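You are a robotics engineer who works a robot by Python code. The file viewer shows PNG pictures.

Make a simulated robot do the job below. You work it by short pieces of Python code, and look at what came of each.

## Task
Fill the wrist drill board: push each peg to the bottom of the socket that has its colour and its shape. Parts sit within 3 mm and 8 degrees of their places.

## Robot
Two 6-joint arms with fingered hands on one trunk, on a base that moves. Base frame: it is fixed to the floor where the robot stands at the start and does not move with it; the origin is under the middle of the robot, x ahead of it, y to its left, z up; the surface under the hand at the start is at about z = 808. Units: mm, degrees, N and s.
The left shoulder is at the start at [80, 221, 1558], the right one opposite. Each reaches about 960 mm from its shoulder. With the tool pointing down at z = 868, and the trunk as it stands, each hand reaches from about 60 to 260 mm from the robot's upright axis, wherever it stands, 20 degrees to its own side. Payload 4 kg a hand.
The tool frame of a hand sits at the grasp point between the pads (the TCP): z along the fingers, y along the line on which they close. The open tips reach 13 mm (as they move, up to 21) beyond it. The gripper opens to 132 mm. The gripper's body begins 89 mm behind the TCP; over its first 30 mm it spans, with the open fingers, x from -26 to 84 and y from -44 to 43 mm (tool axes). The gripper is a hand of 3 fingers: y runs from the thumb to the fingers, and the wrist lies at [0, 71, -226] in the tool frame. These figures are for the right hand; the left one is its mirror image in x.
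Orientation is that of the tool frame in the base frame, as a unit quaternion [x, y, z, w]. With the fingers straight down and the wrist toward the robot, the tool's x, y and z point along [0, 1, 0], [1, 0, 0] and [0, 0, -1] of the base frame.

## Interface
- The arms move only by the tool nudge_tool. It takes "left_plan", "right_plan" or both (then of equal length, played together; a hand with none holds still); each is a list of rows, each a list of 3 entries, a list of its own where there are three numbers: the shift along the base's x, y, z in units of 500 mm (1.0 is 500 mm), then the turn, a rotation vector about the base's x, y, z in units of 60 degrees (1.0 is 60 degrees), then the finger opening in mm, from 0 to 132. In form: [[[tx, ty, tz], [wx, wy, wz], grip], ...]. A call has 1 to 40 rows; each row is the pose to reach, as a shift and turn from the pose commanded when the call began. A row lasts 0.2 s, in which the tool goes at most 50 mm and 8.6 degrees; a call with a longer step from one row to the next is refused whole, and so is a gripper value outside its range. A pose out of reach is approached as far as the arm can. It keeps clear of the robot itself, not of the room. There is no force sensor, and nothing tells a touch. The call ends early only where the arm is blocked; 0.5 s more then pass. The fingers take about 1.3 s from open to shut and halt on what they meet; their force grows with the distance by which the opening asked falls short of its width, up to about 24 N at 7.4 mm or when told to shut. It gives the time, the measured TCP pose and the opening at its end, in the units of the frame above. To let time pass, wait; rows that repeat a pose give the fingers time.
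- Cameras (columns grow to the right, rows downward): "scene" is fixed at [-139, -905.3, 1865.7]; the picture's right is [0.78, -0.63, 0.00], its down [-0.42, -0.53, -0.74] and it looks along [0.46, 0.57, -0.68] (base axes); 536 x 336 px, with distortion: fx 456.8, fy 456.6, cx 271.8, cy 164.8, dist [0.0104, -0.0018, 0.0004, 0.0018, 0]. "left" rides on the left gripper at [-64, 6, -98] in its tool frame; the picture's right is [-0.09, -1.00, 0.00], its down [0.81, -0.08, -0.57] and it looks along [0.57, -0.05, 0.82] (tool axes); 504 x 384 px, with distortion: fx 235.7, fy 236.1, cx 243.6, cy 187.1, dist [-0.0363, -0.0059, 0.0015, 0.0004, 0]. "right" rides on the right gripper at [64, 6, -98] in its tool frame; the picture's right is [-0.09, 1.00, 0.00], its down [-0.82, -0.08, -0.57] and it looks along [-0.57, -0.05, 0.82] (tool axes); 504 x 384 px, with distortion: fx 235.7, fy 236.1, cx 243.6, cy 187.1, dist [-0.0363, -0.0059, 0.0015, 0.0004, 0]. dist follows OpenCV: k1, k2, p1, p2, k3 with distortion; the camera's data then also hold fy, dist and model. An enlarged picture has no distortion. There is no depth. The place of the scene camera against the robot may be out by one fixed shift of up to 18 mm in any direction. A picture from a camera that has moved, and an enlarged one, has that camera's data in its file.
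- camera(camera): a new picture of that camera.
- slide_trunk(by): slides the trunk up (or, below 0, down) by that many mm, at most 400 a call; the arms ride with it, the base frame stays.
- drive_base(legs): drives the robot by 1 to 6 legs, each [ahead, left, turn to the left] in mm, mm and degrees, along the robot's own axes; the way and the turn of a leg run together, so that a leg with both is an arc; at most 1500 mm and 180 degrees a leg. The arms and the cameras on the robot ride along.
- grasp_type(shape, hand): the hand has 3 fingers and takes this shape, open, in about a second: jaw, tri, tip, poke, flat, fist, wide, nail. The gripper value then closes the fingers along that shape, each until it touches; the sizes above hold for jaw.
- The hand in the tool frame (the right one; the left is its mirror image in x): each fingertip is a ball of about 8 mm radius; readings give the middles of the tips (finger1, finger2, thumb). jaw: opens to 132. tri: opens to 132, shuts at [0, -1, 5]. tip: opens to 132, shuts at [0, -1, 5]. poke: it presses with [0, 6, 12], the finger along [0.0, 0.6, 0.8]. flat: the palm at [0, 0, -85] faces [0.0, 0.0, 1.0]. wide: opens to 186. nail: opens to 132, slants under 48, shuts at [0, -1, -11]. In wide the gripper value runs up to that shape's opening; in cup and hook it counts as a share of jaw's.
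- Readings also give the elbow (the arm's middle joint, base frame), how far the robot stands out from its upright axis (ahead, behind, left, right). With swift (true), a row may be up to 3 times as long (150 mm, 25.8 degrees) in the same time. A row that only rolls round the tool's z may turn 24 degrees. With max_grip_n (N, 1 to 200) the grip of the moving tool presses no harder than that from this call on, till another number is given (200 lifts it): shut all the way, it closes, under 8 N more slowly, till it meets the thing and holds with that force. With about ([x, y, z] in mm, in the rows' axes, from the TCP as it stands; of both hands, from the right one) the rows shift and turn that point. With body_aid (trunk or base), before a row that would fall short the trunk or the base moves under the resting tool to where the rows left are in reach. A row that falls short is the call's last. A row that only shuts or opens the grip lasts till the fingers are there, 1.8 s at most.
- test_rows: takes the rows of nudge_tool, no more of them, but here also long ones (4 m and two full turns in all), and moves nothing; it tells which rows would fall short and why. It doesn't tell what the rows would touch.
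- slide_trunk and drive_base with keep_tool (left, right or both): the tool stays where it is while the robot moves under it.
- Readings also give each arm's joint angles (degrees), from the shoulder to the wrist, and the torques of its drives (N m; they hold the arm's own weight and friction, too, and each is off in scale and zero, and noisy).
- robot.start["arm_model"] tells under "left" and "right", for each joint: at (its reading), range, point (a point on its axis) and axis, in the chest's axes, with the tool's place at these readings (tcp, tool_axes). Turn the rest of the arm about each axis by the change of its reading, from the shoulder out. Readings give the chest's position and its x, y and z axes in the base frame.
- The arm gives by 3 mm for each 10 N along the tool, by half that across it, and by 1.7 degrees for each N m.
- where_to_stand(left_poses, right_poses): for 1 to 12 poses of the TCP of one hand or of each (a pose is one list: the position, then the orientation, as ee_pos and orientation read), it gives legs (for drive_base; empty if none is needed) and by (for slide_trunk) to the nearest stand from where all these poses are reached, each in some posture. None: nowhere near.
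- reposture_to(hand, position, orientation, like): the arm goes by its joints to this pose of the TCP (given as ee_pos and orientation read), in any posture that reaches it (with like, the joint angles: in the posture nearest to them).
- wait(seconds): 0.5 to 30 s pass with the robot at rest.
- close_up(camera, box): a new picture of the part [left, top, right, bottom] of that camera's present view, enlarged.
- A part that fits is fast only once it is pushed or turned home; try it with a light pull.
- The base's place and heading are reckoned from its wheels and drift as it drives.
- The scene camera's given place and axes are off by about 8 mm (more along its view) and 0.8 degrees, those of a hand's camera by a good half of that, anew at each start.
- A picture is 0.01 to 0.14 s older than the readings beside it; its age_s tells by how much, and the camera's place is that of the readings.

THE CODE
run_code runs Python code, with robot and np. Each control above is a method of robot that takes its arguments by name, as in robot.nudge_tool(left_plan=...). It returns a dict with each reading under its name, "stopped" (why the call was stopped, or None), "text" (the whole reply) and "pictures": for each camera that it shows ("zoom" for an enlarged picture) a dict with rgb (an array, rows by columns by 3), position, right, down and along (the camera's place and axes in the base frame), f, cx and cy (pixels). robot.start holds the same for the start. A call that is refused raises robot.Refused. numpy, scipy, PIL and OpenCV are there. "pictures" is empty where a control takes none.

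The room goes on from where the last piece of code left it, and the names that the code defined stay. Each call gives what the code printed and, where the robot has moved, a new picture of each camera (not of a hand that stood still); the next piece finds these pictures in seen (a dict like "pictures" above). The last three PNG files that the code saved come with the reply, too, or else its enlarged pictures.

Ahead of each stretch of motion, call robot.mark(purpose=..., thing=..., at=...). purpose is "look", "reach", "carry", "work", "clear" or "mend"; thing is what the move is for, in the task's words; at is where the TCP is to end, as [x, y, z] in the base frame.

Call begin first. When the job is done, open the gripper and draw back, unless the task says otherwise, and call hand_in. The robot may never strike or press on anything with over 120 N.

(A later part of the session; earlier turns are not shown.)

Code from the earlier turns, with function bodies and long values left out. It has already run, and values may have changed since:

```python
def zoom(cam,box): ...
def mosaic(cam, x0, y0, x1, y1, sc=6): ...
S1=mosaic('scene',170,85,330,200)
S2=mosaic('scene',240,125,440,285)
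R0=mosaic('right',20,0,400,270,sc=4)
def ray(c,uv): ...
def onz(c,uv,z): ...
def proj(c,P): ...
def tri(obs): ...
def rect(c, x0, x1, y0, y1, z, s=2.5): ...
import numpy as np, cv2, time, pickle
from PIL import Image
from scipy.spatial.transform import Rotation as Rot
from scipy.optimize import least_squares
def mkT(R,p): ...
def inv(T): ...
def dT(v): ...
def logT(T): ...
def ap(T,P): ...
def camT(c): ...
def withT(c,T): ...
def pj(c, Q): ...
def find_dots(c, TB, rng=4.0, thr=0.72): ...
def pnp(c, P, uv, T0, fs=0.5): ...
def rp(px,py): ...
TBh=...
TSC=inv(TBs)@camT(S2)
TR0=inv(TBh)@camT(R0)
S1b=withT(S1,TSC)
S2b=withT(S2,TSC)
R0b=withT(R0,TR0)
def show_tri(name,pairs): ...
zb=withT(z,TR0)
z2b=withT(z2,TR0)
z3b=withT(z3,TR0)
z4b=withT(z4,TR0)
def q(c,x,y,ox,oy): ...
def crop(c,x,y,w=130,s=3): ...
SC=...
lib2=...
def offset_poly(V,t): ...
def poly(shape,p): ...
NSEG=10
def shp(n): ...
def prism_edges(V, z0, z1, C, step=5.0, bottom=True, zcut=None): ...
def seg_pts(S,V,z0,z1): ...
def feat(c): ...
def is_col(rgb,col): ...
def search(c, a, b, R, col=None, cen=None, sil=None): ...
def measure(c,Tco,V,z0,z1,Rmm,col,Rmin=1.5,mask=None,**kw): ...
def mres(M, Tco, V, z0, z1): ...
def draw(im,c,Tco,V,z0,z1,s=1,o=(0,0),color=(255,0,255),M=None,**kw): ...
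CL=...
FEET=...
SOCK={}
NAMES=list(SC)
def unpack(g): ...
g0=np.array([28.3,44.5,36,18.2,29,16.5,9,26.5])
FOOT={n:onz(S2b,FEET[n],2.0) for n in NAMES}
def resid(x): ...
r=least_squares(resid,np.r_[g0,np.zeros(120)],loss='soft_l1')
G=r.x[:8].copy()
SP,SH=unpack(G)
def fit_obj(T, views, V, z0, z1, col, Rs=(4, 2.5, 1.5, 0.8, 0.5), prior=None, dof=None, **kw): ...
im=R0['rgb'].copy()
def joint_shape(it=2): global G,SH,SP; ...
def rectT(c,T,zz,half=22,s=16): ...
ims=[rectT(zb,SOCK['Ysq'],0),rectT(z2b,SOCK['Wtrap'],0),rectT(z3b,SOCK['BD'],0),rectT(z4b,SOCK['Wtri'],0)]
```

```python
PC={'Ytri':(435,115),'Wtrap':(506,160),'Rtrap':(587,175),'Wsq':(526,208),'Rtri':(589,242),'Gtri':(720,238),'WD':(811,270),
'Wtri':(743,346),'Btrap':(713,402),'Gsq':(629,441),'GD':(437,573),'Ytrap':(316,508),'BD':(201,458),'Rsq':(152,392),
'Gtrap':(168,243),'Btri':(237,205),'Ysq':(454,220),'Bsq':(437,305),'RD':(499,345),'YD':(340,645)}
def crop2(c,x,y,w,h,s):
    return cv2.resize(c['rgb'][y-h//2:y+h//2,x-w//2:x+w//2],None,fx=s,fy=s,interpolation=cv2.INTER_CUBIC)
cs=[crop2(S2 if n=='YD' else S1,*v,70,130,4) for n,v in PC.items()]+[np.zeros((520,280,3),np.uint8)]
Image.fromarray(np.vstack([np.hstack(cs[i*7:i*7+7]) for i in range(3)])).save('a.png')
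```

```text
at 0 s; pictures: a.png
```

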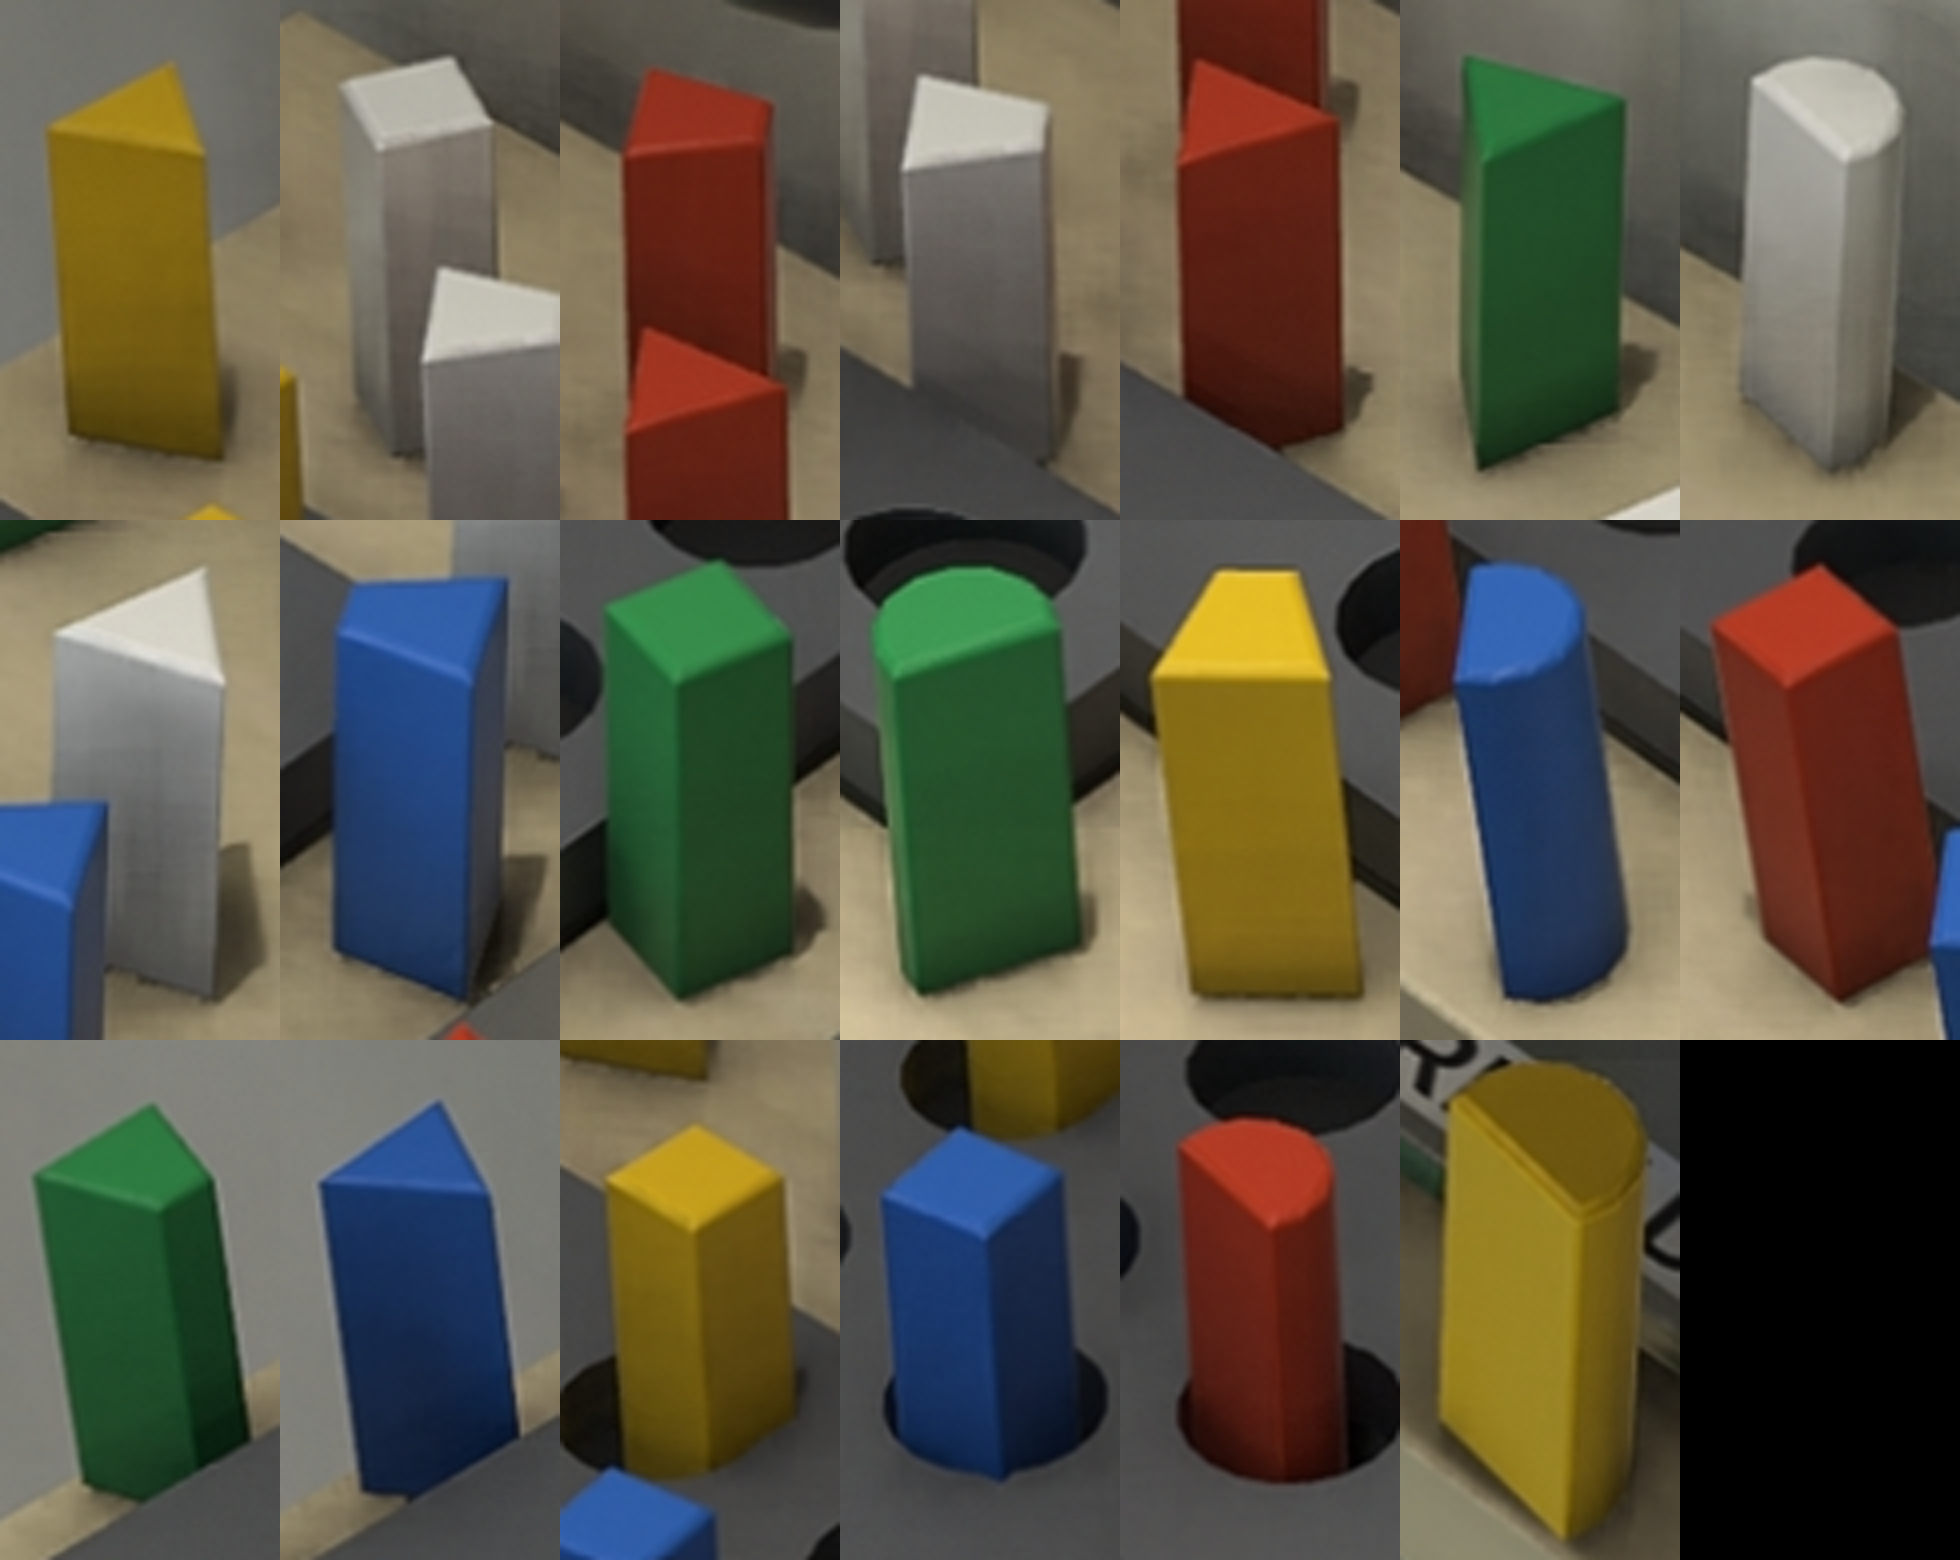

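```python
PC={('Wsq' if k=='Wtrap' else 'Wtrap' if k=='Wsq' else k):v for k,v in PC.items()}
PCL={'Ytri':({0:(47,130),1:(205,156),2:(174,61)},{0:(68,435),1:(222,460)}),
'Wsq':({0:(382,151),1:(493,124),2:(452,57),3:(341,85)},{0:(395,457),3:(355,398)}),
'Rtrap':({0:(648,68),1:(624,157),2:(763,143),3:(773,105)},{}),
'Wtrap':({0:(919,74),1:(902,171),2:(1043,151),3:(1050,105)},{2:(1048,462)}),
'Rtri':({0:(1197,58),1:(1178,166),2:(1339,122)},{2:(1343,430)}),
'Gtri':({0:(1466,56),1:(1484,161),2:(1626,101)},{1:(1480,470),2:(1617,410)}),
'WD':({0:(1751,79),1:(1847,163)},{0:(1742,398),1:(1832,472)}),
'Wtri':({0:(54,634),1:(225,686),2:(206,567)},{1:(213,1000)}),
'Btrap':({0:(470,684),1:(508,578),2:(352,583),3:(336,634)},{0:(466,1000),3:(334,950)}),
'Gsq':({0:(605,609),1:(678,684),2:(793,638),3:(720,560)},{0:(608,922),1:(680,1000),2:(794,952)}),
'GD':({0:(893,679),1:(1061,627)},{0:(920,995),1:(1081,946)}),
'Ytrap':({0:(1152,680),1:(1330,681),2:(1298,571),3:(1220,571)},{0:(1192,995),1:(1363,995)}),
'BD':({0:(1472,567),1:(1454,683)},{1:(1505,997)}),
'Rsq':({0:(1712,626),1:(1788,688),2:(1898,631),3:(1821,564)},{0:(1765,938),1:(1842,1002)}),
'Gtrap':({0:(154,1103),1:(33,1178),2:(160,1211),3:(214,1181)},{1:(83,1482)}),
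'Btri':({0:(319,1183),1:(490,1194),2:(441,1100)},{0:(362,1490)}),
'Ysq':({0:(607,1181),1:(695,1232),2:(783,1179),3:(696,1124)},{}),
'Bsq':({0:(882,1196),1:(987,1239),2:(1063,1175),3:(959,1127)},{}),
'RD':({0:(1178,1147),1:(1274,1229)},{}),
'YD':({0:(1450,1102),1:(1583,1221)},{0:(1440,1420),1:(1568,1543)})}
lib2=lib2.replace("NSEG=10","NSEG=9").replace("return np.roll(V,1,0)\n","V=np.roll(V,1,0); return offset_poly(V,p[2]) if len(p)>2 else V\n")
open('lib2.py','w').write(lib2); exec(lib2)
SP['D']=np.array([12.4,4.0,4.8])
def cpx(n,p):
    i=list(PC).index(n); return np.array(PC[n])-[35,65]+(np.array(p)-[280*(i%7),520*(i//7)]+.5)/4-.5
zy=withT(zoom('right',[35,130,119,194]),TR0)
Image.fromarray(zy['rgb']).resize((1008,766),Image.BICUBIC).save('a.png')
print('table corner',tri([(S2b,(1192,499)),(R0b,(1400,930))]))
print('YD v0 top',tri([(S2b,cpx('YD',PCL['YD'][0][0])),(R0b,(111,679))]))
ZT=-6.
PP={'sq':[18.5],'tri':[26.5],'trap':[23.5,11,20.5],'D':[12.4,4.]};PH=60
PEG={}
for n in PC:
    c=S2b if n=='YD' else S1b; V=poly(shp(n),PP[shp(n)]);P=[];uv=[]
    for d,zz in zip(PCL[n],(PH,0)):
        for k,p in d.items(): P.append([*V[k],zz]);uv.append(cpx(n,p))
    P=np.array(P);uv=np.array(uv);p0=onz(c,uv[0],ZT+PH);best=None
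    for yaw in (-120,0,120):
        r=least_squares(lambda v:(proj(c,ap(dT([v[0],v[1],ZT,0,0,v[2]]),P))-uv).ravel(),[p0[0],p0[1],yaw])
        if best is None or r.cost<best.cost:best=r
    v=best.x;PEG[n]=dT([v[0],v[1],ZT,0,0,v[2]]);print(n,v,best.cost.round(1),best.fun)
```

```text
table corner (array([ 187.41, -259.41,   -6.24]), [np.float64(2.820483961903361), np.float64(2.820483961903366)])
YD v0 top (array([-200.42,   -9.49,   52.57]), [np.float64(0.3499072492080076), np.float64(0.34990724920794636)])
Ytri [129.76 545.79 -62.83] 0.5 [-0.09 -0.52 -0.15 -0.5  -0.18  0.25  0.19  0.19  0.24  0.57]
Wsq [127.55 480.22 -24.2 ] 0.9 [-0.19 -0.38 -0.   -0.36 -0.13  0.52 -0.15  0.15  0.24  0.74  0.25 -0.67]
Rtrap [ 148.5   428.97 -144.78] 0.3 [ 0.17  0.22  0.04  0.05 -0.21  0.3   0.01 -0.57]
Wtrap [  96.92  431.44 -141.12] 1.2 [ 0.11  0.62 -0.06 -0.68 -0.54 -0.36 -0.38  0.38  0.9   0.05]
Rtri [ 98.51 383.67 218.37] 0.6 [-0.15  0.17 -0.12 -0.22  0.09 -0.71  0.18  0.75]
Gtri [ 157.74  329.92 -131.54] 1.2 [-0.14 -0.5  -0.02 -0.27  0.15 -0.75 -0.28  1.05  0.29  0.43]
WD [171.63 266.54 257.52] 1.4 [ 0.49  0.3   0.23 -0.63 -0.69 -0.72 -0.05  1.04]
Wtri [ 93.54 246.77 287.57] 0.4 [ 0.28 -0.18 -0.13 -0.48 -0.22  0.14  0.07  0.53]
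Btrap [ 44.25 229.82  30.05] 0.9 [ 0.32 -0.36 -0.44 -0.32  0.56  0.07  0.29 -0.35 -0.55  0.52 -0.2   0.43]
Gsq [-12.18 240.76 255.54] 2.4 [ 0.35 -0.54 -0.23 -0.59 -0.43 -0.97  0.01  0.    0.86  1.14  0.08  0.46 -0.63  0.52]
GD [-159.78  241.16  -22.56] 0.8 [-0.08 -0.65 -0.05 -0.44 -0.22  0.81  0.37  0.26]
Ytrap [-168.44  325.9   -47.88] 2.2 [ 0.41 -1.23 -0.3  -0.91  0.16  0.69 -0.62  0.43  0.25  0.22  0.1   0.82]
BD [-187.95  406.54  224.59] 0.5 [-0.   -0.    0.1  -0.72 -0.1   0.71]
Rsq [-168.02  466.58  -94.19] 1.5 [ 0.19 -0.67  0.02 -0.54 -0.35 -0.69  0.    0.61  0.48  0.77 -0.34  0.51]
Gtrap [-74.73 562.93 181.49] 2.4 [ 0.11  0.29  0.55 -0.84 -0.76 -0.02 -0.3  -0.87  0.42  1.44]
Btri [-20.28 564.04 -54.38] 0.4 [ 0.2  -0.54 -0.14  0.07 -0.01 -0.2  -0.05  0.65]
Ysq [ 55.9  452.39 -89.51] 0.7 [ 0.4   0.02 -0.25 -0.23 -0.28 -0.58  0.13  0.81]
Bsq [ -9.   399.27 279.93] 0.6 [ 0.41 -0.11 -0.28  0.07 -0.32 -0.59  0.2   0.64]
RD [ -9.27 348.28 -98.56] 0.0 [ 0.01  0.03 -0.01 -0.03]
YD [-198.75  -21.9   -97.25] 0.2 [ 0.04 -0.46 -0.06  0.08 -0.03  0.47  0.06 -0.1 ]
at 0 s; pictures: a.png
```

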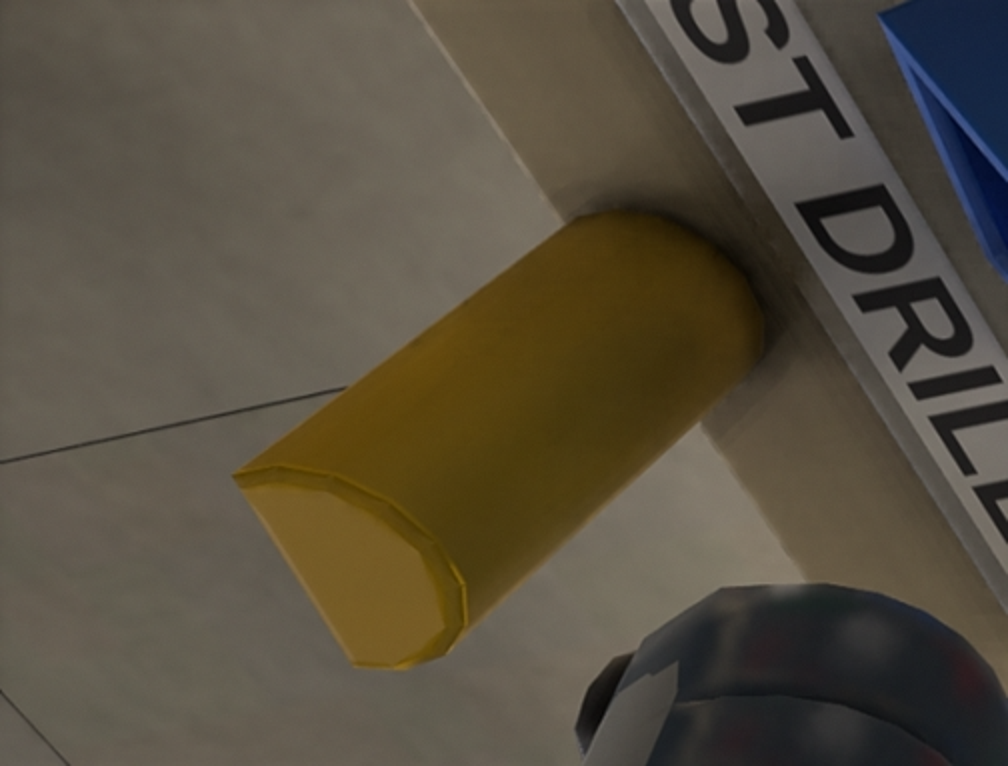

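```python
H1=mosaic('scene',230,0,536,180,sc=4)
Image.fromarray(H1['rgb']).save('a.png')
H2=mosaic('scene',0,100,400,336,sc=3)
Image.fromarray(H2['rgb']).save('b.png')
```

```text
at 0 s; pictures: a.png, b.png
```

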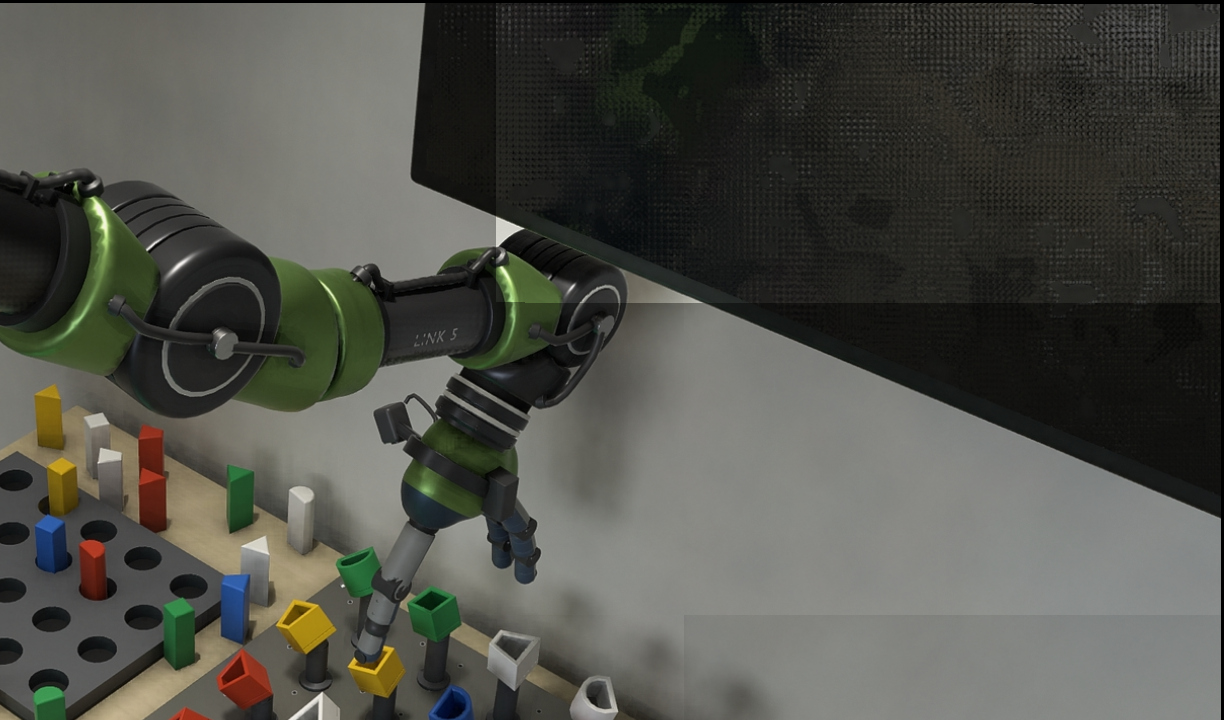

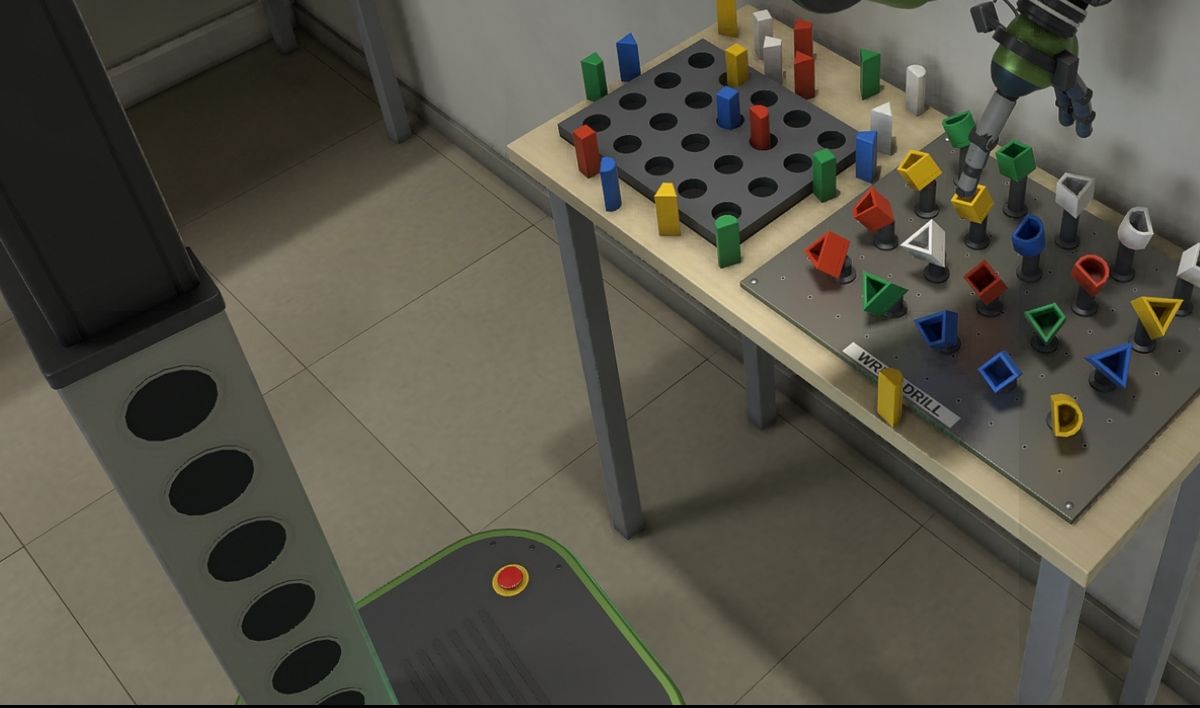

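```python
H1b=withT(H1,TSC);H2b=withT(H2,TSC)
def onx(c,uv,x):
    d=ray(c,uv); t=(x-c['position'][0])/d[...,0]; return c['position']+t[...,None]*d
for x in (130,160,200): print('TV',x,onx(H1b,[(412,177),(426,3),(1220,515)],x).ravel())
print('table',onz(S1b,[(0,385),(474,99)],ZT),onz(H2b,[(508,145),(1087,567)],ZT),onz(S2b,(1192,499),ZT))
print('legs',onz(H2b,[(616,527),(627,538),(645,528),(762,430)],-808))
print('skirting foot',onz(H2b,[(440,150),(900,478),(1170,690)],-808))
for zz in (100,200,300): print('base',zz,ap(TBh,onz(H2b,[(357,605),(470,535),(510,527),(560,545),(683,700)],zz-808)).ravel())
print('rack',onz(S1b,[(97,340),(385,168),(720,370)],12))
print('robot in board',logT(inv(TBh)))
lib3=r'''
class Arm:
    def __init__(s,m):
        k=[0,1,3,4,5,6]; s.at=np.array(m['at'])[k]; s.rg=np.array(m['range'])[k]; s.p=np.array(m['point'])[k]; a=np.array(m['axis'])[k]; s.a=a/np.linalg.norm(a,axis=1,keepdims=True)
        U,_,V=np.linalg.svd(np.array(m['tool_axes']).T); s.T0=mkT(U@V,m['tcp'])
        s.K=np.array([[[0,-z,y],[z,0,-x],[-y,x,0]] for x,y,z in s.a]); s.K2=s.K@s.K
    def fk(s,q):
        # q (n,6) -> R,p, joint points, axes (chest frame)
        q=np.atleast_2d(q); n=len(q); d=np.radians(q-s.at); R=np.tile(np.eye(3),(n,1,1)); t=np.zeros((n,3)); P=[];A=[]
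        for i in range(6):
            P.append(R@s.p[i]+t);A.append(R@s.a[i])
            Ri=np.eye(3)+np.sin(d[:,i])[:,None,None]*s.K[i]+(1-np.cos(d[:,i]))[:,None,None]*s.K2[i]
            t=t+np.einsum('nij,nj->ni',R,s.p[i]-Ri@s.p[i]); R=R@Ri
        return R@s.T0[:3,:3],R@s.T0[:3,3]+t,np.stack(P,1),np.stack(A,1)
    def ik(s,T,q0,it=25,clip=False):
        T=np.asarray(T).reshape(-1,4,4); q=np.array(np.broadcast_to(q0,(len(T),6)),float)
        for _ in range(it):
            R,p,P,A=s.fk(q); e=np.c_[(T[:,:3,3]-p)/300,Rot.from_matrix(T[:,:3,:3]@R.transpose(0,2,1)).as_rotvec()]
            if np.abs(e).max()<2e-4: break
            J=np.concatenate([np.cross(A,p[:,None]-P)/300,A],2).transpose(0,2,1)
            dq=np.linalg.solve(J.transpose(0,2,1)@J+2e-4*np.eye(6),np.einsum('nij,ni->nj',J,e)[...,None])[...,0]
            dq=np.degrees(dq); dq*=np.minimum(1,25/np.maximum(np.abs(dq).max(1),1e-9))[:,None]; q+=dq
            q[:,2]=np.maximum(q[:,2],-5)
            if clip: q=np.clip(q,s.rg[:,0],s.rg[:,1])
        return q,np.abs(e).max(1)*300
    def margin(s,q): return np.minimum(q-s.rg[:,0],s.rg[:,1]-q)
def poseT(r,h='right'): return mkT(Rot.from_quat(r[h+'_orientation']).as_matrix(),r[h+'_ee_pos'])
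def chestT(r):
    U,_,V=np.linalg.svd(np.array(r['chest axes']).T); return mkT(U@V,r['chest position'])
def q6(r,h='right'): return np.array(r[h+'_joint angles'])[[0,1,3,4,5,6]]
'''
open('lib3.py','w').write(lib3);exec(lib3)
AR=Arm(robot.start['arm_model']['right']);AL=Arm(robot.start['arm_model']['left'])
st=robot.start
print(logT(inv(poseT(st))@chestT(st)@AR.T0), st['right_orientation'],st['right_ee_pos'])
HE0=inv(poseT(st))@camT(st['pictures']['right']); print(HE0)
print('joint pts in tool',ap(inv(AR.T0),AR.p[4:]),AR.a[5]@AR.T0[:3,:3])
```

```text
TV 130 [ 130.    146.1   421.92  130.    147.12  546.94  130.   -414.12  420.69]
TV 160 [ 160.    167.78  402.48  160.    168.84  531.39  160.   -409.88  401.2 ]
TV 200 [ 200.    196.7   376.55  200.    197.79  510.65  200.   -404.22  375.23]
table [[-206.28  568.96   -6.  ]
 [ 189.06  575.29   -6.  ]] [[-205.15  574.38   -6.  ]
 [-201.66 -256.24   -6.  ]] [ 191.   -259.63   -6.  ]
legs [[-173.11  550.13 -808.  ]
 [-174.25  521.97 -808.  ]
 [-142.67  515.35 -808.  ]
 [ 119.82  518.49 -808.  ]]
skirting foot [[ 166.97 1521.99 -808.  ]
 [ 206.28  285.59 -808.  ]
 [ 196.91 -235.75 -808.  ]]
base 100 [-11.12 332.69  97.82 170.82 334.28  98.46 224.14 308.66  98.64 266.05 234.09  98.75 268.82 -80.58  98.64]
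base 200 [ -18.91  262.18  197.77  152.66  263.67  198.37  202.94  239.52  198.53  242.46  169.2   198.64  245.07 -127.54  198.53]
base 300 [ -26.7   191.67  297.71  134.5   193.07  298.28  181.74  170.38  298.43  218.87  104.31  298.54  221.32 -174.5   298.43]
rack [[-152.82  540.99   12.  ]
 [  79.87  542.59   12.  ]
 [  78.8   254.13   12.  ]]
robot in board [-579.82  328.31 -805.73   -0.01    0.2    -7.22]
[-0.09 -2.81 -1.79 -0.26  0.18  0.  ] [0.707, 0.707, -0.002, 0.0] [637.4, -238.9, 986.3]
[[ -0.09  -0.82  -0.57  64.13]
 [  1.    -0.08  -0.05   6.73]
 [ -0.    -0.57   0.82 -97.1 ]
 [  0.     0.     0.     1.  ]]
joint pts in tool [[  -0.06   70.66 -225.67]
 [  -0.04   25.71 -171.98]] [ 0.   -0.64  0.77]
at 0 s; pictures: none, as the robot has not moved
```

```python
RF=mosaic('right',0,0,504,384,sc=3); RFb=withT(RF,TR0)
Image.fromarray(np.clip(255*(RF['rgb']/255.)**0.7,0,255).astype(np.uint8)).save('a.png')
Z=withT(zoom('scene',[315,85,404,175]),TSC)
Z2=withT(zoom('scene',[350,240,439,296]),TSC)
Z3=withT(zoom('scene',[150,100,239,156]),TSC)
im=np.hstack([cv2.resize(Z['rgb'],None,fx=2,fy=2,interpolation=cv2.INTER_CUBIC),np.vstack([Z2['rgb'],Z3['rgb']])])
Image.fromarray(np.clip(255*(im/255.)**0.7,0,255).astype(np.uint8)).save('b.png')
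```

```text
at 0 s; pictures: a.png, b.png
```

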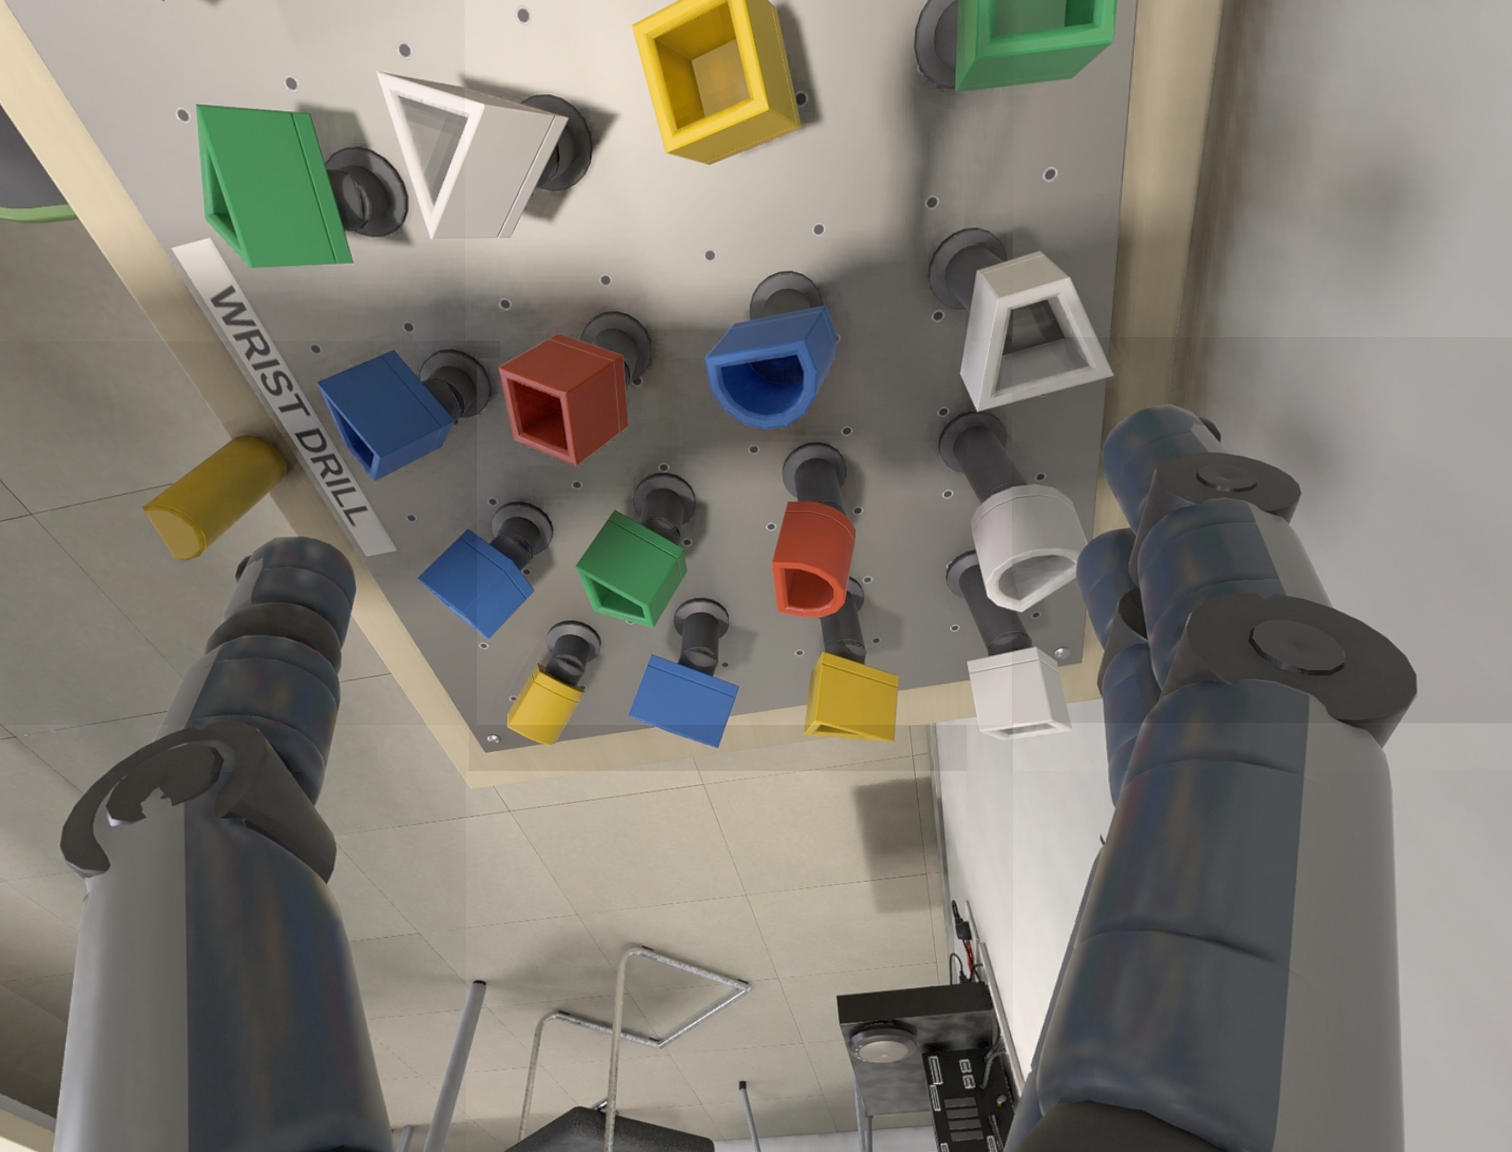

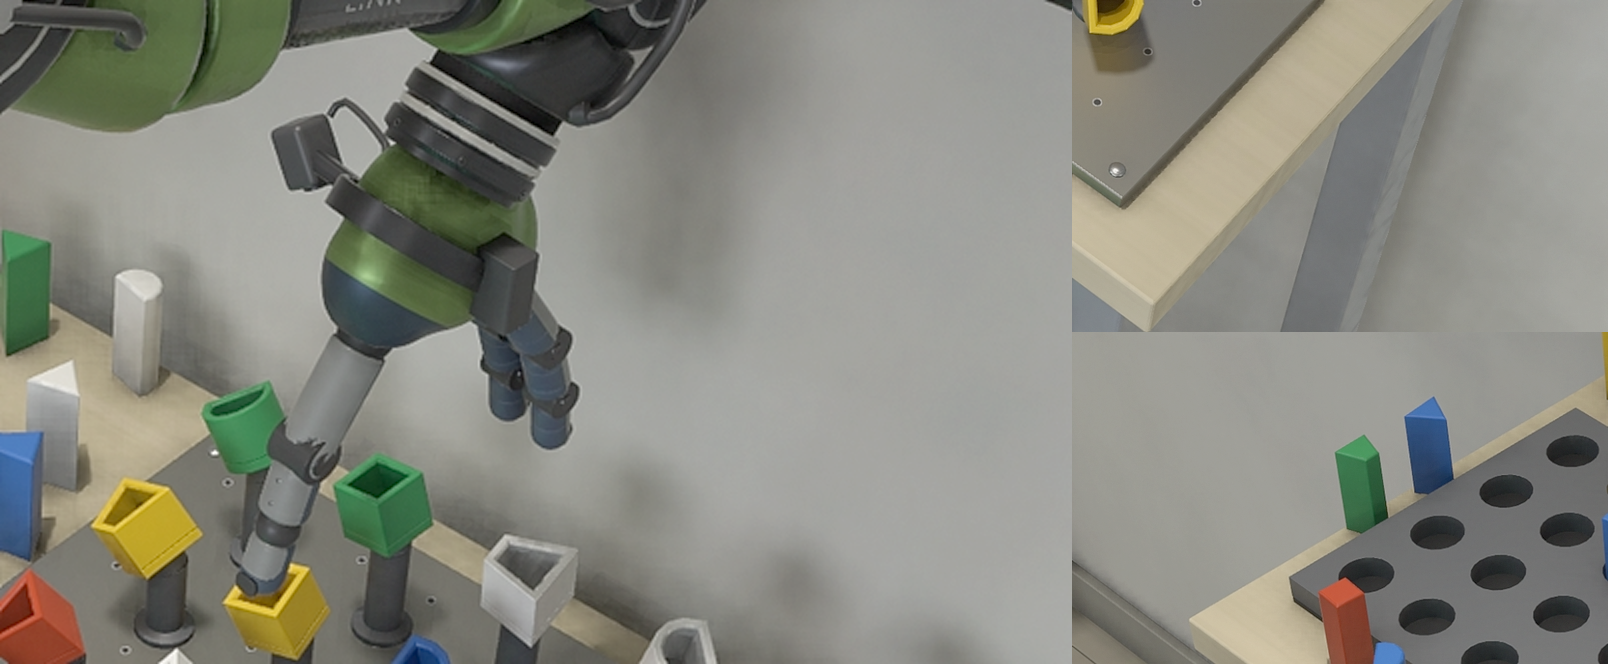

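```python
print('floor/wall',onz(RFb,[(927,735),(935,830),(941,900)],-808))
print('skirt top',onz(RFb,[(937,730),(950,900)],-808+80))
print('table back edge',onz(RFb,[(1222,5),(1188,340)],ZT))
print('table front edge',onz(RFb,[(15,115),(470,787)],ZT))
print('skirting scene',onz(withT(Z3,TSC),[(0,292),(60,332)],-808))
# peg edge fit, scene + hand for YD
PG=np.array([18.5,26.5,23.5,11,20.5,12.4,4.,60.])
def fit_pegs(G0,its=3):
    g=G0.copy(); names=list(PEG)
    for it in range(its):
        pp,h=unpack(g); MM={}
        for n in names:
            vs=[S2b,zy] if n=='YD' else [S1b]
            zc=22 if n in('Ysq','Bsq','RD') else None
            MM[n]=[(inv(camT(c)),measure(c,inv(camT(c))@PEG[n],poly(shp(n),pp[shp(n)]),0,h,1.0,n[0],bottom=zc is None,zcut=zc)) for c in vs]
        def f(x):
            pp,h=unpack(x[:8]);o=[]
            for i,n in enumerate(names):
                v=x[9+3*i:12+3*i];T=PEG[n]@dT([v[0],v[1],x[8],0,0,v[2]])
                o+=[M['w']*mres(M,t@T,poly(shp(n),pp[shp(n)]),0,h) for t,M in MM[n] if M is not None]
            return np.concatenate(o)
        r=least_squares(f,np.r_[g,np.zeros(61)],loss='cauchy',f_scale=0.2,max_nfev=15);g=r.x[:8]
        for i,n in enumerate(names):
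            v=r.x[9+3*i:12+3*i];PEG[n]=PEG[n]@dT([v[0],v[1],r.x[8],0,0,v[2]])
        print(g,PEG['YD'][2,3],np.median(np.abs(r.fun)))
    return g
PG=fit_pegs(PG);PP,PH=unpack(PG);ZT=PEG['YD'][2,3]
for n in PEG: print(n,logT(PEG[n])[[0,1,5]])
```

```text
floor/wall [[  198.67 -1236.    -808.  ]
 [  196.42 -1603.52  -808.  ]
 [  194.64 -1941.53  -808.  ]]
skirt top [[  208.33 -1128.08  -728.  ]
 [  206.29 -1797.59  -728.  ]]
table back edge [[192.85  55.29  -6.  ]
 [197.73 -53.2   -6.  ]]
table front edge [[-199.53  112.93   -6.  ]
 [-201.75 -254.05   -6.  ]]
skirting scene [[ 181.86 1516.16 -808.  ]
 [ 187.45 1417.31 -808.  ]]
[18.87 26.49 23.77 10.86 20.81 12.44  4.07 60.04] -5.949383379519578 0.06372384470292855
[18.88 26.49 23.77 10.86 20.82 12.44  4.08 60.04] -5.973254903039344 0.05905270913048878
[18.88 26.49 23.77 10.85 20.82 12.44  4.08 60.03] -5.971025329308975 0.05777845004813195
Ytri [129.6  545.68 -62.77]
Wsq [127.61 480.5  -24.56]
Rtrap [ 148.57  429.25 -144.81]
Wtrap [  97.17  431.63 -140.52]
Rtri [  98.63  383.98 -141.47]
Gtri [ 157.54  330.05 -131.11]
WD [ 171.3   266.51 -102.2 ]
Wtri [ 93.18 246.81 -71.36]
Btrap [ 44.28 229.91  29.18]
Gsq [ -12.2   240.84 -105.21]
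GD [-159.91  241.2   -22.7 ]
Ytrap [-168.61  325.95  -47.25]
BD [-187.95  406.64 -134.52]
Rsq [-167.96  466.91  -95.53]
Gtrap [ -74.67  563.12 -178.23]
Btri [-20.41 564.01 -53.6 ]
Ysq [ 55.99 452.68 -89.  ]
Bsq [ -8.8  399.72 -79.85]
RD [ -8.85 348.88 -99.76]
YD [-198.62  -21.42  -98.06]
at 0 s; pictures: none, as the robot has not moved
```

```python
lib4=r'''
DEPTH=24.; GD_=14.   # socket depth; ball centres below peg top
def pv(n): return poly(shp(n),PP[shp(n)])
def sv(n): return poly(shp(n),SP[shp(n)])
def d2poly(V,P):
    E=np.roll(V,-1,0)-V; D=P[...,None,:]-V; t=np.clip((D*E).sum(-1)/(E*E).sum(-1),0,1)
    d=np.linalg.norm(D-t[...,None]*E,axis=-1).min(-1); ins=((D[...,0]*E[:,1]-D[...,1]*E[:,0])<0).all(-1)
    return np.where(ins,-d,d)
def dprism(T,V,z0,z1,P):
    Q=ap(inv(T),P); a=d2poly(V,Q[...,:2]); b=np.maximum(z0-Q[...,2],Q[...,2]-z1)
    return np.where((a>0)|(b>0),np.hypot(np.maximum(a,0),np.maximum(b,0)),np.maximum(a,b))
PSI={'sq':[0,90,180,270],'tri':[90,210,330],'trap':[90,270],'D':[90,270]}
SYM={'sq':[0,90,180,270],'tri':[0,120,240],'trap':[0],'D':[0]}
def contact_y(n,psi,xo,side,rad=8.):
    y=np.array([np.cos(np.radians(psi)),np.sin(np.radians(psi))]); x=np.array([-y[1],y[0]])
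    s=np.arange(0,40,0.02); d=d2poly(pv(n),xo*x+side*s[:,None]*y); return side*s[np.where(d<=rad)[0].max()]
def grasp(n,psi,beta=0,alpha=0,gd=None):
    # tool in peg frame, closed width, approach opening
    y=np.array([np.cos(np.radians(psi)),np.sin(np.radians(psi)),0]); z=np.array([0,0,-1.]); R=np.stack([np.cross(y,z),y,z],1)
    xo=12*np.cos(np.radians(beta)); yf=contact_y(n,psi,xo,1); yt=contact_y(n,psi,0,-1)
    c=(yf+yt)/2; T=mkT(R,c*y+[0,0,PH-(GD_ if gd is None else gd)])@dT([0,0,0,0,beta,0])@dT([0,0,0,alpha,0,0])@dT([0,0.5,-5,0,0,0])
    yo=contact_y(n,psi,xo,1,12.); w=yf-yt-16
    return T,w,w+2*max(4.5,yo-yf)
KN=dict(y=16.,z=-36.)
def hand_sph(g):
    o=[];h=g/2+8.5; k=max(h+KN['y']*(1-g/132.)-12*g/132.,30)
    for x,sg in ((12,1),(-12,1),(0,-1)):
        tip=np.array([x,sg*h,5.]);kn=np.array([x,sg*k,KN['z']]);ba=np.array([x*1.1,sg*30,-88.])
        for t,r in ((0,9),(.2,9.5),(.4,10),(.6,10.5),(.8,11),(1,12.5)): o.append([*(tip+(kn-tip)*t),r])
        for t in (.25,.5,.75,1): o.append([*(kn+(ba-kn)*t),12])
    o+=[[0,-16,-112,30],[0,16,-112,30],[0,-2,-135,36],[0,15,-158,40],[0,40,-190,44],[0,71,-226,60],[68,6,-104,22],[42,6,-118,18],[-32,25,-105,18]]
    return np.array(o)
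WALL=207.
def env_d(P):
    x,y,z=P[...,0],P[...,1],P[...,2]
    def box(lo,hi):
        d=np.maximum(np.array(lo)-P,P-np.array(hi)); return np.where(d.max(-1)>0,np.linalg.norm(np.maximum(d,0),axis=-1),d.max(-1))
    return np.minimum.reduce([WALL-x,box([145,-1200,395],[260,180,1200]),box([-206,-262,-40],[200,578,-6]),box([-175,-218,-6],[175,218,0]),box([-156,250,-6],[84,546,14])])
def seated(n,sym=0): return SOCK[n]@dT([0,0,-DEPTH,0,0,sym])
def clear_all(P,r,skip=None):
    # P (...,3), r broadcastable. returns dict of min clearances
    o={'env':(env_d(P)-r).min()}; Pf=P.reshape(-1,3); rf=np.broadcast_to(r,P.shape[:-1]).ravel()
    def dp(T,V,z0,z1):
        k=np.linalg.norm(Pf-ap(T,[0,0,(z0+z1)/2]),axis=1)-rf<75
        return (dprism(T,V,z0,z1,Pf[k])-rf[k]).min() if k.any() else 40.
    for n in PEG:
        if n==skip: continue
        o['p'+n]=dp(PEG[n],pv(n),0,PH); o['i'+n]=dp(seated(n),pv(n),0,PH); o['s'+n]=dp(SOCK[n],sv(n),-SH,0)
    return o
def sweep(Ts,g,skip=None):
    S=hand_sph(g); return clear_all(np.stack([ap(T,S[:,:3]) for T in Ts]),S[:,3],skip)
def up(T,d): return dT([0,0,d,0,0,0])@T
def along(T,a,d): return dT([*(np.asarray(a)*d),0,0,0])@T
def chestB(bx,by,hd,dz): return dT([bx,by,-807.8+dz,0,0,hd])@CH0
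def ik_all(T,C):
    # all wrist branches, T (n,4,4) -> q (n,2,6), ok margin (n,2)
    Tc=inv(C)@T; W=ap(np.eye(4),Tc[:,:3,:3]@np.array([0,70.7,-225.7])+Tc[:,:3,3])
    q=np.tile(np.array([0,50,50,0,-70,0.]),(len(T),1)); q[:,0]=-np.degrees(np.arctan2(W[:,1]+222.9,W[:,0]-75))
    w0=ap(inv(AR.T0),AR.p[4])
    for _ in range(14):
        R,p,P,A=AR.fk(q); e=W-P[:,4]; J=np.cross(A[:,:3],P[:,4:5]-P[:,:3]).transpose(0,2,1)
        dq=np.degrees(np.linalg.solve(J.transpose(0,2,1)@J+50*np.eye(3),np.einsum('nij,ni->nj',J,e)[...,None])[...,0]); q[:,:3]+=np.clip(dq,-20,20); q[:,2]=np.maximum(q[:,2],0)
    err=np.linalg.norm(e,axis=1); q[:,3]=0; R,p,P,A=AR.fk(q); f=A[:,3]; a7=Tc[:,:3,:3]@(AR.a[5]@AR.T0[:3,:3]); out=[];mg=[]
    for sg in (-1,1):
        qq=q.copy(); qq[:,4]=sg*np.degrees(np.arccos(np.clip((f*a7).sum(1),-1,1))); R,p,P,A=AR.fk(qq); b=A[:,5]
        u=b-f*(b*f).sum(1,keepdims=True); v=a7-f*(a7*f).sum(1,keepdims=True)
        qq[:,3]=np.degrees(np.arctan2((np.cross(u,v)*f).sum(1),(u*v).sum(1))); R,p,P,A=AR.fk(qq)
        u=R[:,:,0];v=Tc[:,:3,0]; qq[:,5]=np.degrees(np.arctan2((np.cross(u,v)*A[:,5]).sum(1),(u*v).sum(1)))
        m=AR.margin(qq); m[:,2]-=8; m=np.minimum(m.min(1),np.abs(qq[:,4])-8); out.append(qq); mg.append(np.where(err<3,m,-30))
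    return np.stack(out,1),np.stack(mg,1)
'''
open('lib4.py','w').write(lib4);exec(lib4)
SP['D']=np.array([12.44,4.08,4.6])
CH0=chestT(st)@dT([0,0,0,0,0,0]); CH0=mkT(CH0[:3,:3],CH0[:3,3]+[1.5,1.5,-1])
for n in NAMES:
    if shp(n)=='D': SOCK[n],_=fit_obj(SOCK[n],[S2b,R0b],sv(n),-SH,0,n[0],Rs=(1.5,1,.7),prior=lambda T:0.05*(ap(T,[0,0,-SH-6])-FOOT[n])[:2])
# left column by layout for now
for n,m in (('GD','Gsq'),('Ytrap','Ysq'),('Rtrap','Wtri'),('Rtri','Gtri')):
    T=SOCK[n].copy(); p=SOCK[m][:3,3]+[0,80,-2.2]; print(n,T[:3,3],p)
    SOCK[n],_=fit_obj(along(T,ray(S2b,proj(S2b,T[:3,3])),(p-T[:3,3])@ray(S2b,proj(S2b,T[:3,3]))),[S2b],sv(n),-SH,0,n[0],Rs=(1.5,1,.7),prior=lambda T:0.5*(T[:3,3]-p)*[1,1,1]);print('  ',SOCK[n][:3,3],SOCK[n][:3,2])
for s_ in ('sq','tri','trap','D'):
    for psi in (90,270)[:1 if s_ in('sq','tri') else 2]: T,w,o=grasp('Y'+s_,psi); print(s_,psi,T[:3,3],round(w,1),round(o,1))
OPT={}
t=time.time()
for n in PEG:
    L=[]
    for psi in PSI[shp(n)]:
        flat=shp(n)=='sq' or psi==270 and shp(n)!='tri'
        for beta in ([0,-10,10,-20,20] if flat else [0,-10,10]):
            for alpha in (0,-7,7):
                Gt,w,o=grasp(n,psi,beta,alpha); Tp=PEG[n]@Gt
                cp=sweep([up(Tp,d) for d in (0,10,20,35,50)],o,n)
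                for sym in SYM[shp(n)]:
                    Ti=seated(n,sym)@Gt; a=SOCK[n][:3,2]
                    L.append(dict(n=n,psi=psi,beta=beta,alpha=alpha,sym=sym,G=Gt,w=w,o=o,Tp=Tp,Ti=Ti,cp=cp,envi=min((env_d(ap(along(Ti,a,d),hand_sph(o)[:,:3]))-hand_sph(o)[:,3]).min() for d in (0,45))))
    OPT[n]=L
    print(n,[(l['psi'],round(l['cp']['env']),[(k,round(v)) for k,v in l['cp'].items() if v<6 and k!='env']) for l in L if l['beta']==0 and l['alpha']==0 and l['sym']==0])
print(time.time()-t)
```

```text
GD [108.09 155.21  84.32] [107.85 155.11  82.55]
   [107.96 155.07  84.53] [-0.05  0.55  0.83]
Ytrap [ 39.09 162.78  58.56] [ 32.85 155.07  69.51]
   [ 29.62 155.05  69.39] [-0.2   0.61  0.77]
Rtrap [-38.76 157.56  51.28] [-41.74 155.12  55.48]
   [-41.7  154.99  55.  ] [-0.45  0.49  0.75]
Rtri [-113.21  155.89   39.02] [-116.03  155.13   40.14]
   [-114.02  155.13   40.13] [-0.6   0.49  0.63]
sq 90 [ 0.    0.28 51.03] 18.4 27.4
tri 90 [-0.   -2.07 51.03] 10.1 26.1
trap 90 [-0.   -1.22 51.03] 17.4 28.3
trap 270 [-0.   -0.5  51.03] 20.8 29.8
D 90 [ 0.    2.73 51.03] 12.6 21.7
D 270 [ 0.    3.55 51.03] 16.2 25.2
Ytri [(90, -44, []), (210, 26, []), (330, -12, [])]
Wsq [(0, -45, [('pRtrap', 5)]), (90, -10, []), (180, 23, []), (270, -2, [('pWtrap', 5)])]
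Rtrap [(90, -42, []), (270, 20, [('pWsq', 4)])]
Wtrap [(90, 5, [('pRtrap', 5), ('pRtri', -3), ('pYsq', 4)]), (270, 17, [('pYsq', -5)])]
Rtri [(90, 5, []), (210, 18, [('pWtrap', 1)]), (330, 17, [])]
Gtri [(90, -62, []), (210, -24, []), (330, 2, [])]
WD [(90, -96, []), (270, -13, [])]
Wtri [(90, -12, [('pBtrap', 3)]), (210, 17, []), (330, 21, [])]
Btrap [(90, 17, []), (270, 17, [])]
Gsq [(0, 17, []), (90, 17, []), (180, 17, []), (270, 17, [])]
GD [(90, 17, []), (270, 17, [])]
Ytrap [(90, 17, []), (270, 17, [])]
BD [(90, 18, []), (270, 21, [])]
Rsq [(0, 17, []), (90, 17, []), (180, 17, []), (270, 17, [])]
Gtrap [(90, 17, []), (270, 17, [])]
Btri [(90, 17, []), (210, 18, []), (330, 17, [])]
Ysq [(0, 17, [('pWtrap', 4)]), (90, 17, [('pWtrap', -3)]), (180, 17, []), (270, 17, [])]
Bsq [(0, 17, [('pRD', 2)]), (90, 17, []), (180, 17, [('pRD', 4)]), (270, 17, [])]
RD [(90, 17, []), (270, 17, [])]
YD [(90, 31, []), (270, 31, [])]
20.417665481567383
at 0 s; pictures: none, as the robot has not moved
```

```python
n='Ytrap';i=NAMES.index(n)
CL[n]=dict(t={0:(233,441),1:(123,417),2:(44,536),3:(100,549)},b={0:(314,555),3:(178,662),2:(122,645)})
P=[];uv=[]
for key,zz in (('t',0),('b',-SH)):
    for k,p in CL[n][key].items(): P.append([*sv(n)[k],zz]); uv.append(np.array(SC[n])-60+(np.array(p)-[360*(i%5),360*(i//5)]+.5)/3-.5)
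p=np.array([32.85,155.07,69.5])
r=min((least_squares(lambda v:np.r_[(proj(S2b,ap(SOCK[n]@dT(v),P))-uv).ravel(),((SOCK[n]@dT(v))[:3,3]-p)*.5],[0,0,0,0,0,a]) for a in (-90,90,170)),key=lambda r:r.cost);print(r.cost)
SOCK[n],_=fit_obj(SOCK[n]@dT(r.x),[S2b],sv(n),-SH,0,n[0],Rs=(1.5,1,.7),prior=lambda T:0.5*(T[:3,3]-p));print(SOCK[n][:3,3],SOCK[n][:3,2])
s=1.5;im=cv2.resize(S2['rgb'],None,fx=s,fy=s,interpolation=cv2.INTER_CUBIC)
for n,T in SOCK.items(): draw(im,S2b,inv(TSC)@T,sv(n),-SH,0,s=s)
Image.fromarray(im[80:1120,230:1540]).save('a.png')
im=cv2.resize(S1['rgb'],None,fx=s,fy=s,interpolation=cv2.INTER_CUBIC)
for n,T in PEG.items(): draw(im,S1b,inv(TSC)@T,pv(n),0,PH,s=s)
Image.fromarray(im[80:960,160:1280]).save('b.png')
```

```text
2.8232682713810644
[ 32.88 154.94  68.82] [-0.28  0.49  0.83]
at 0 s; pictures: a.png, b.png
```

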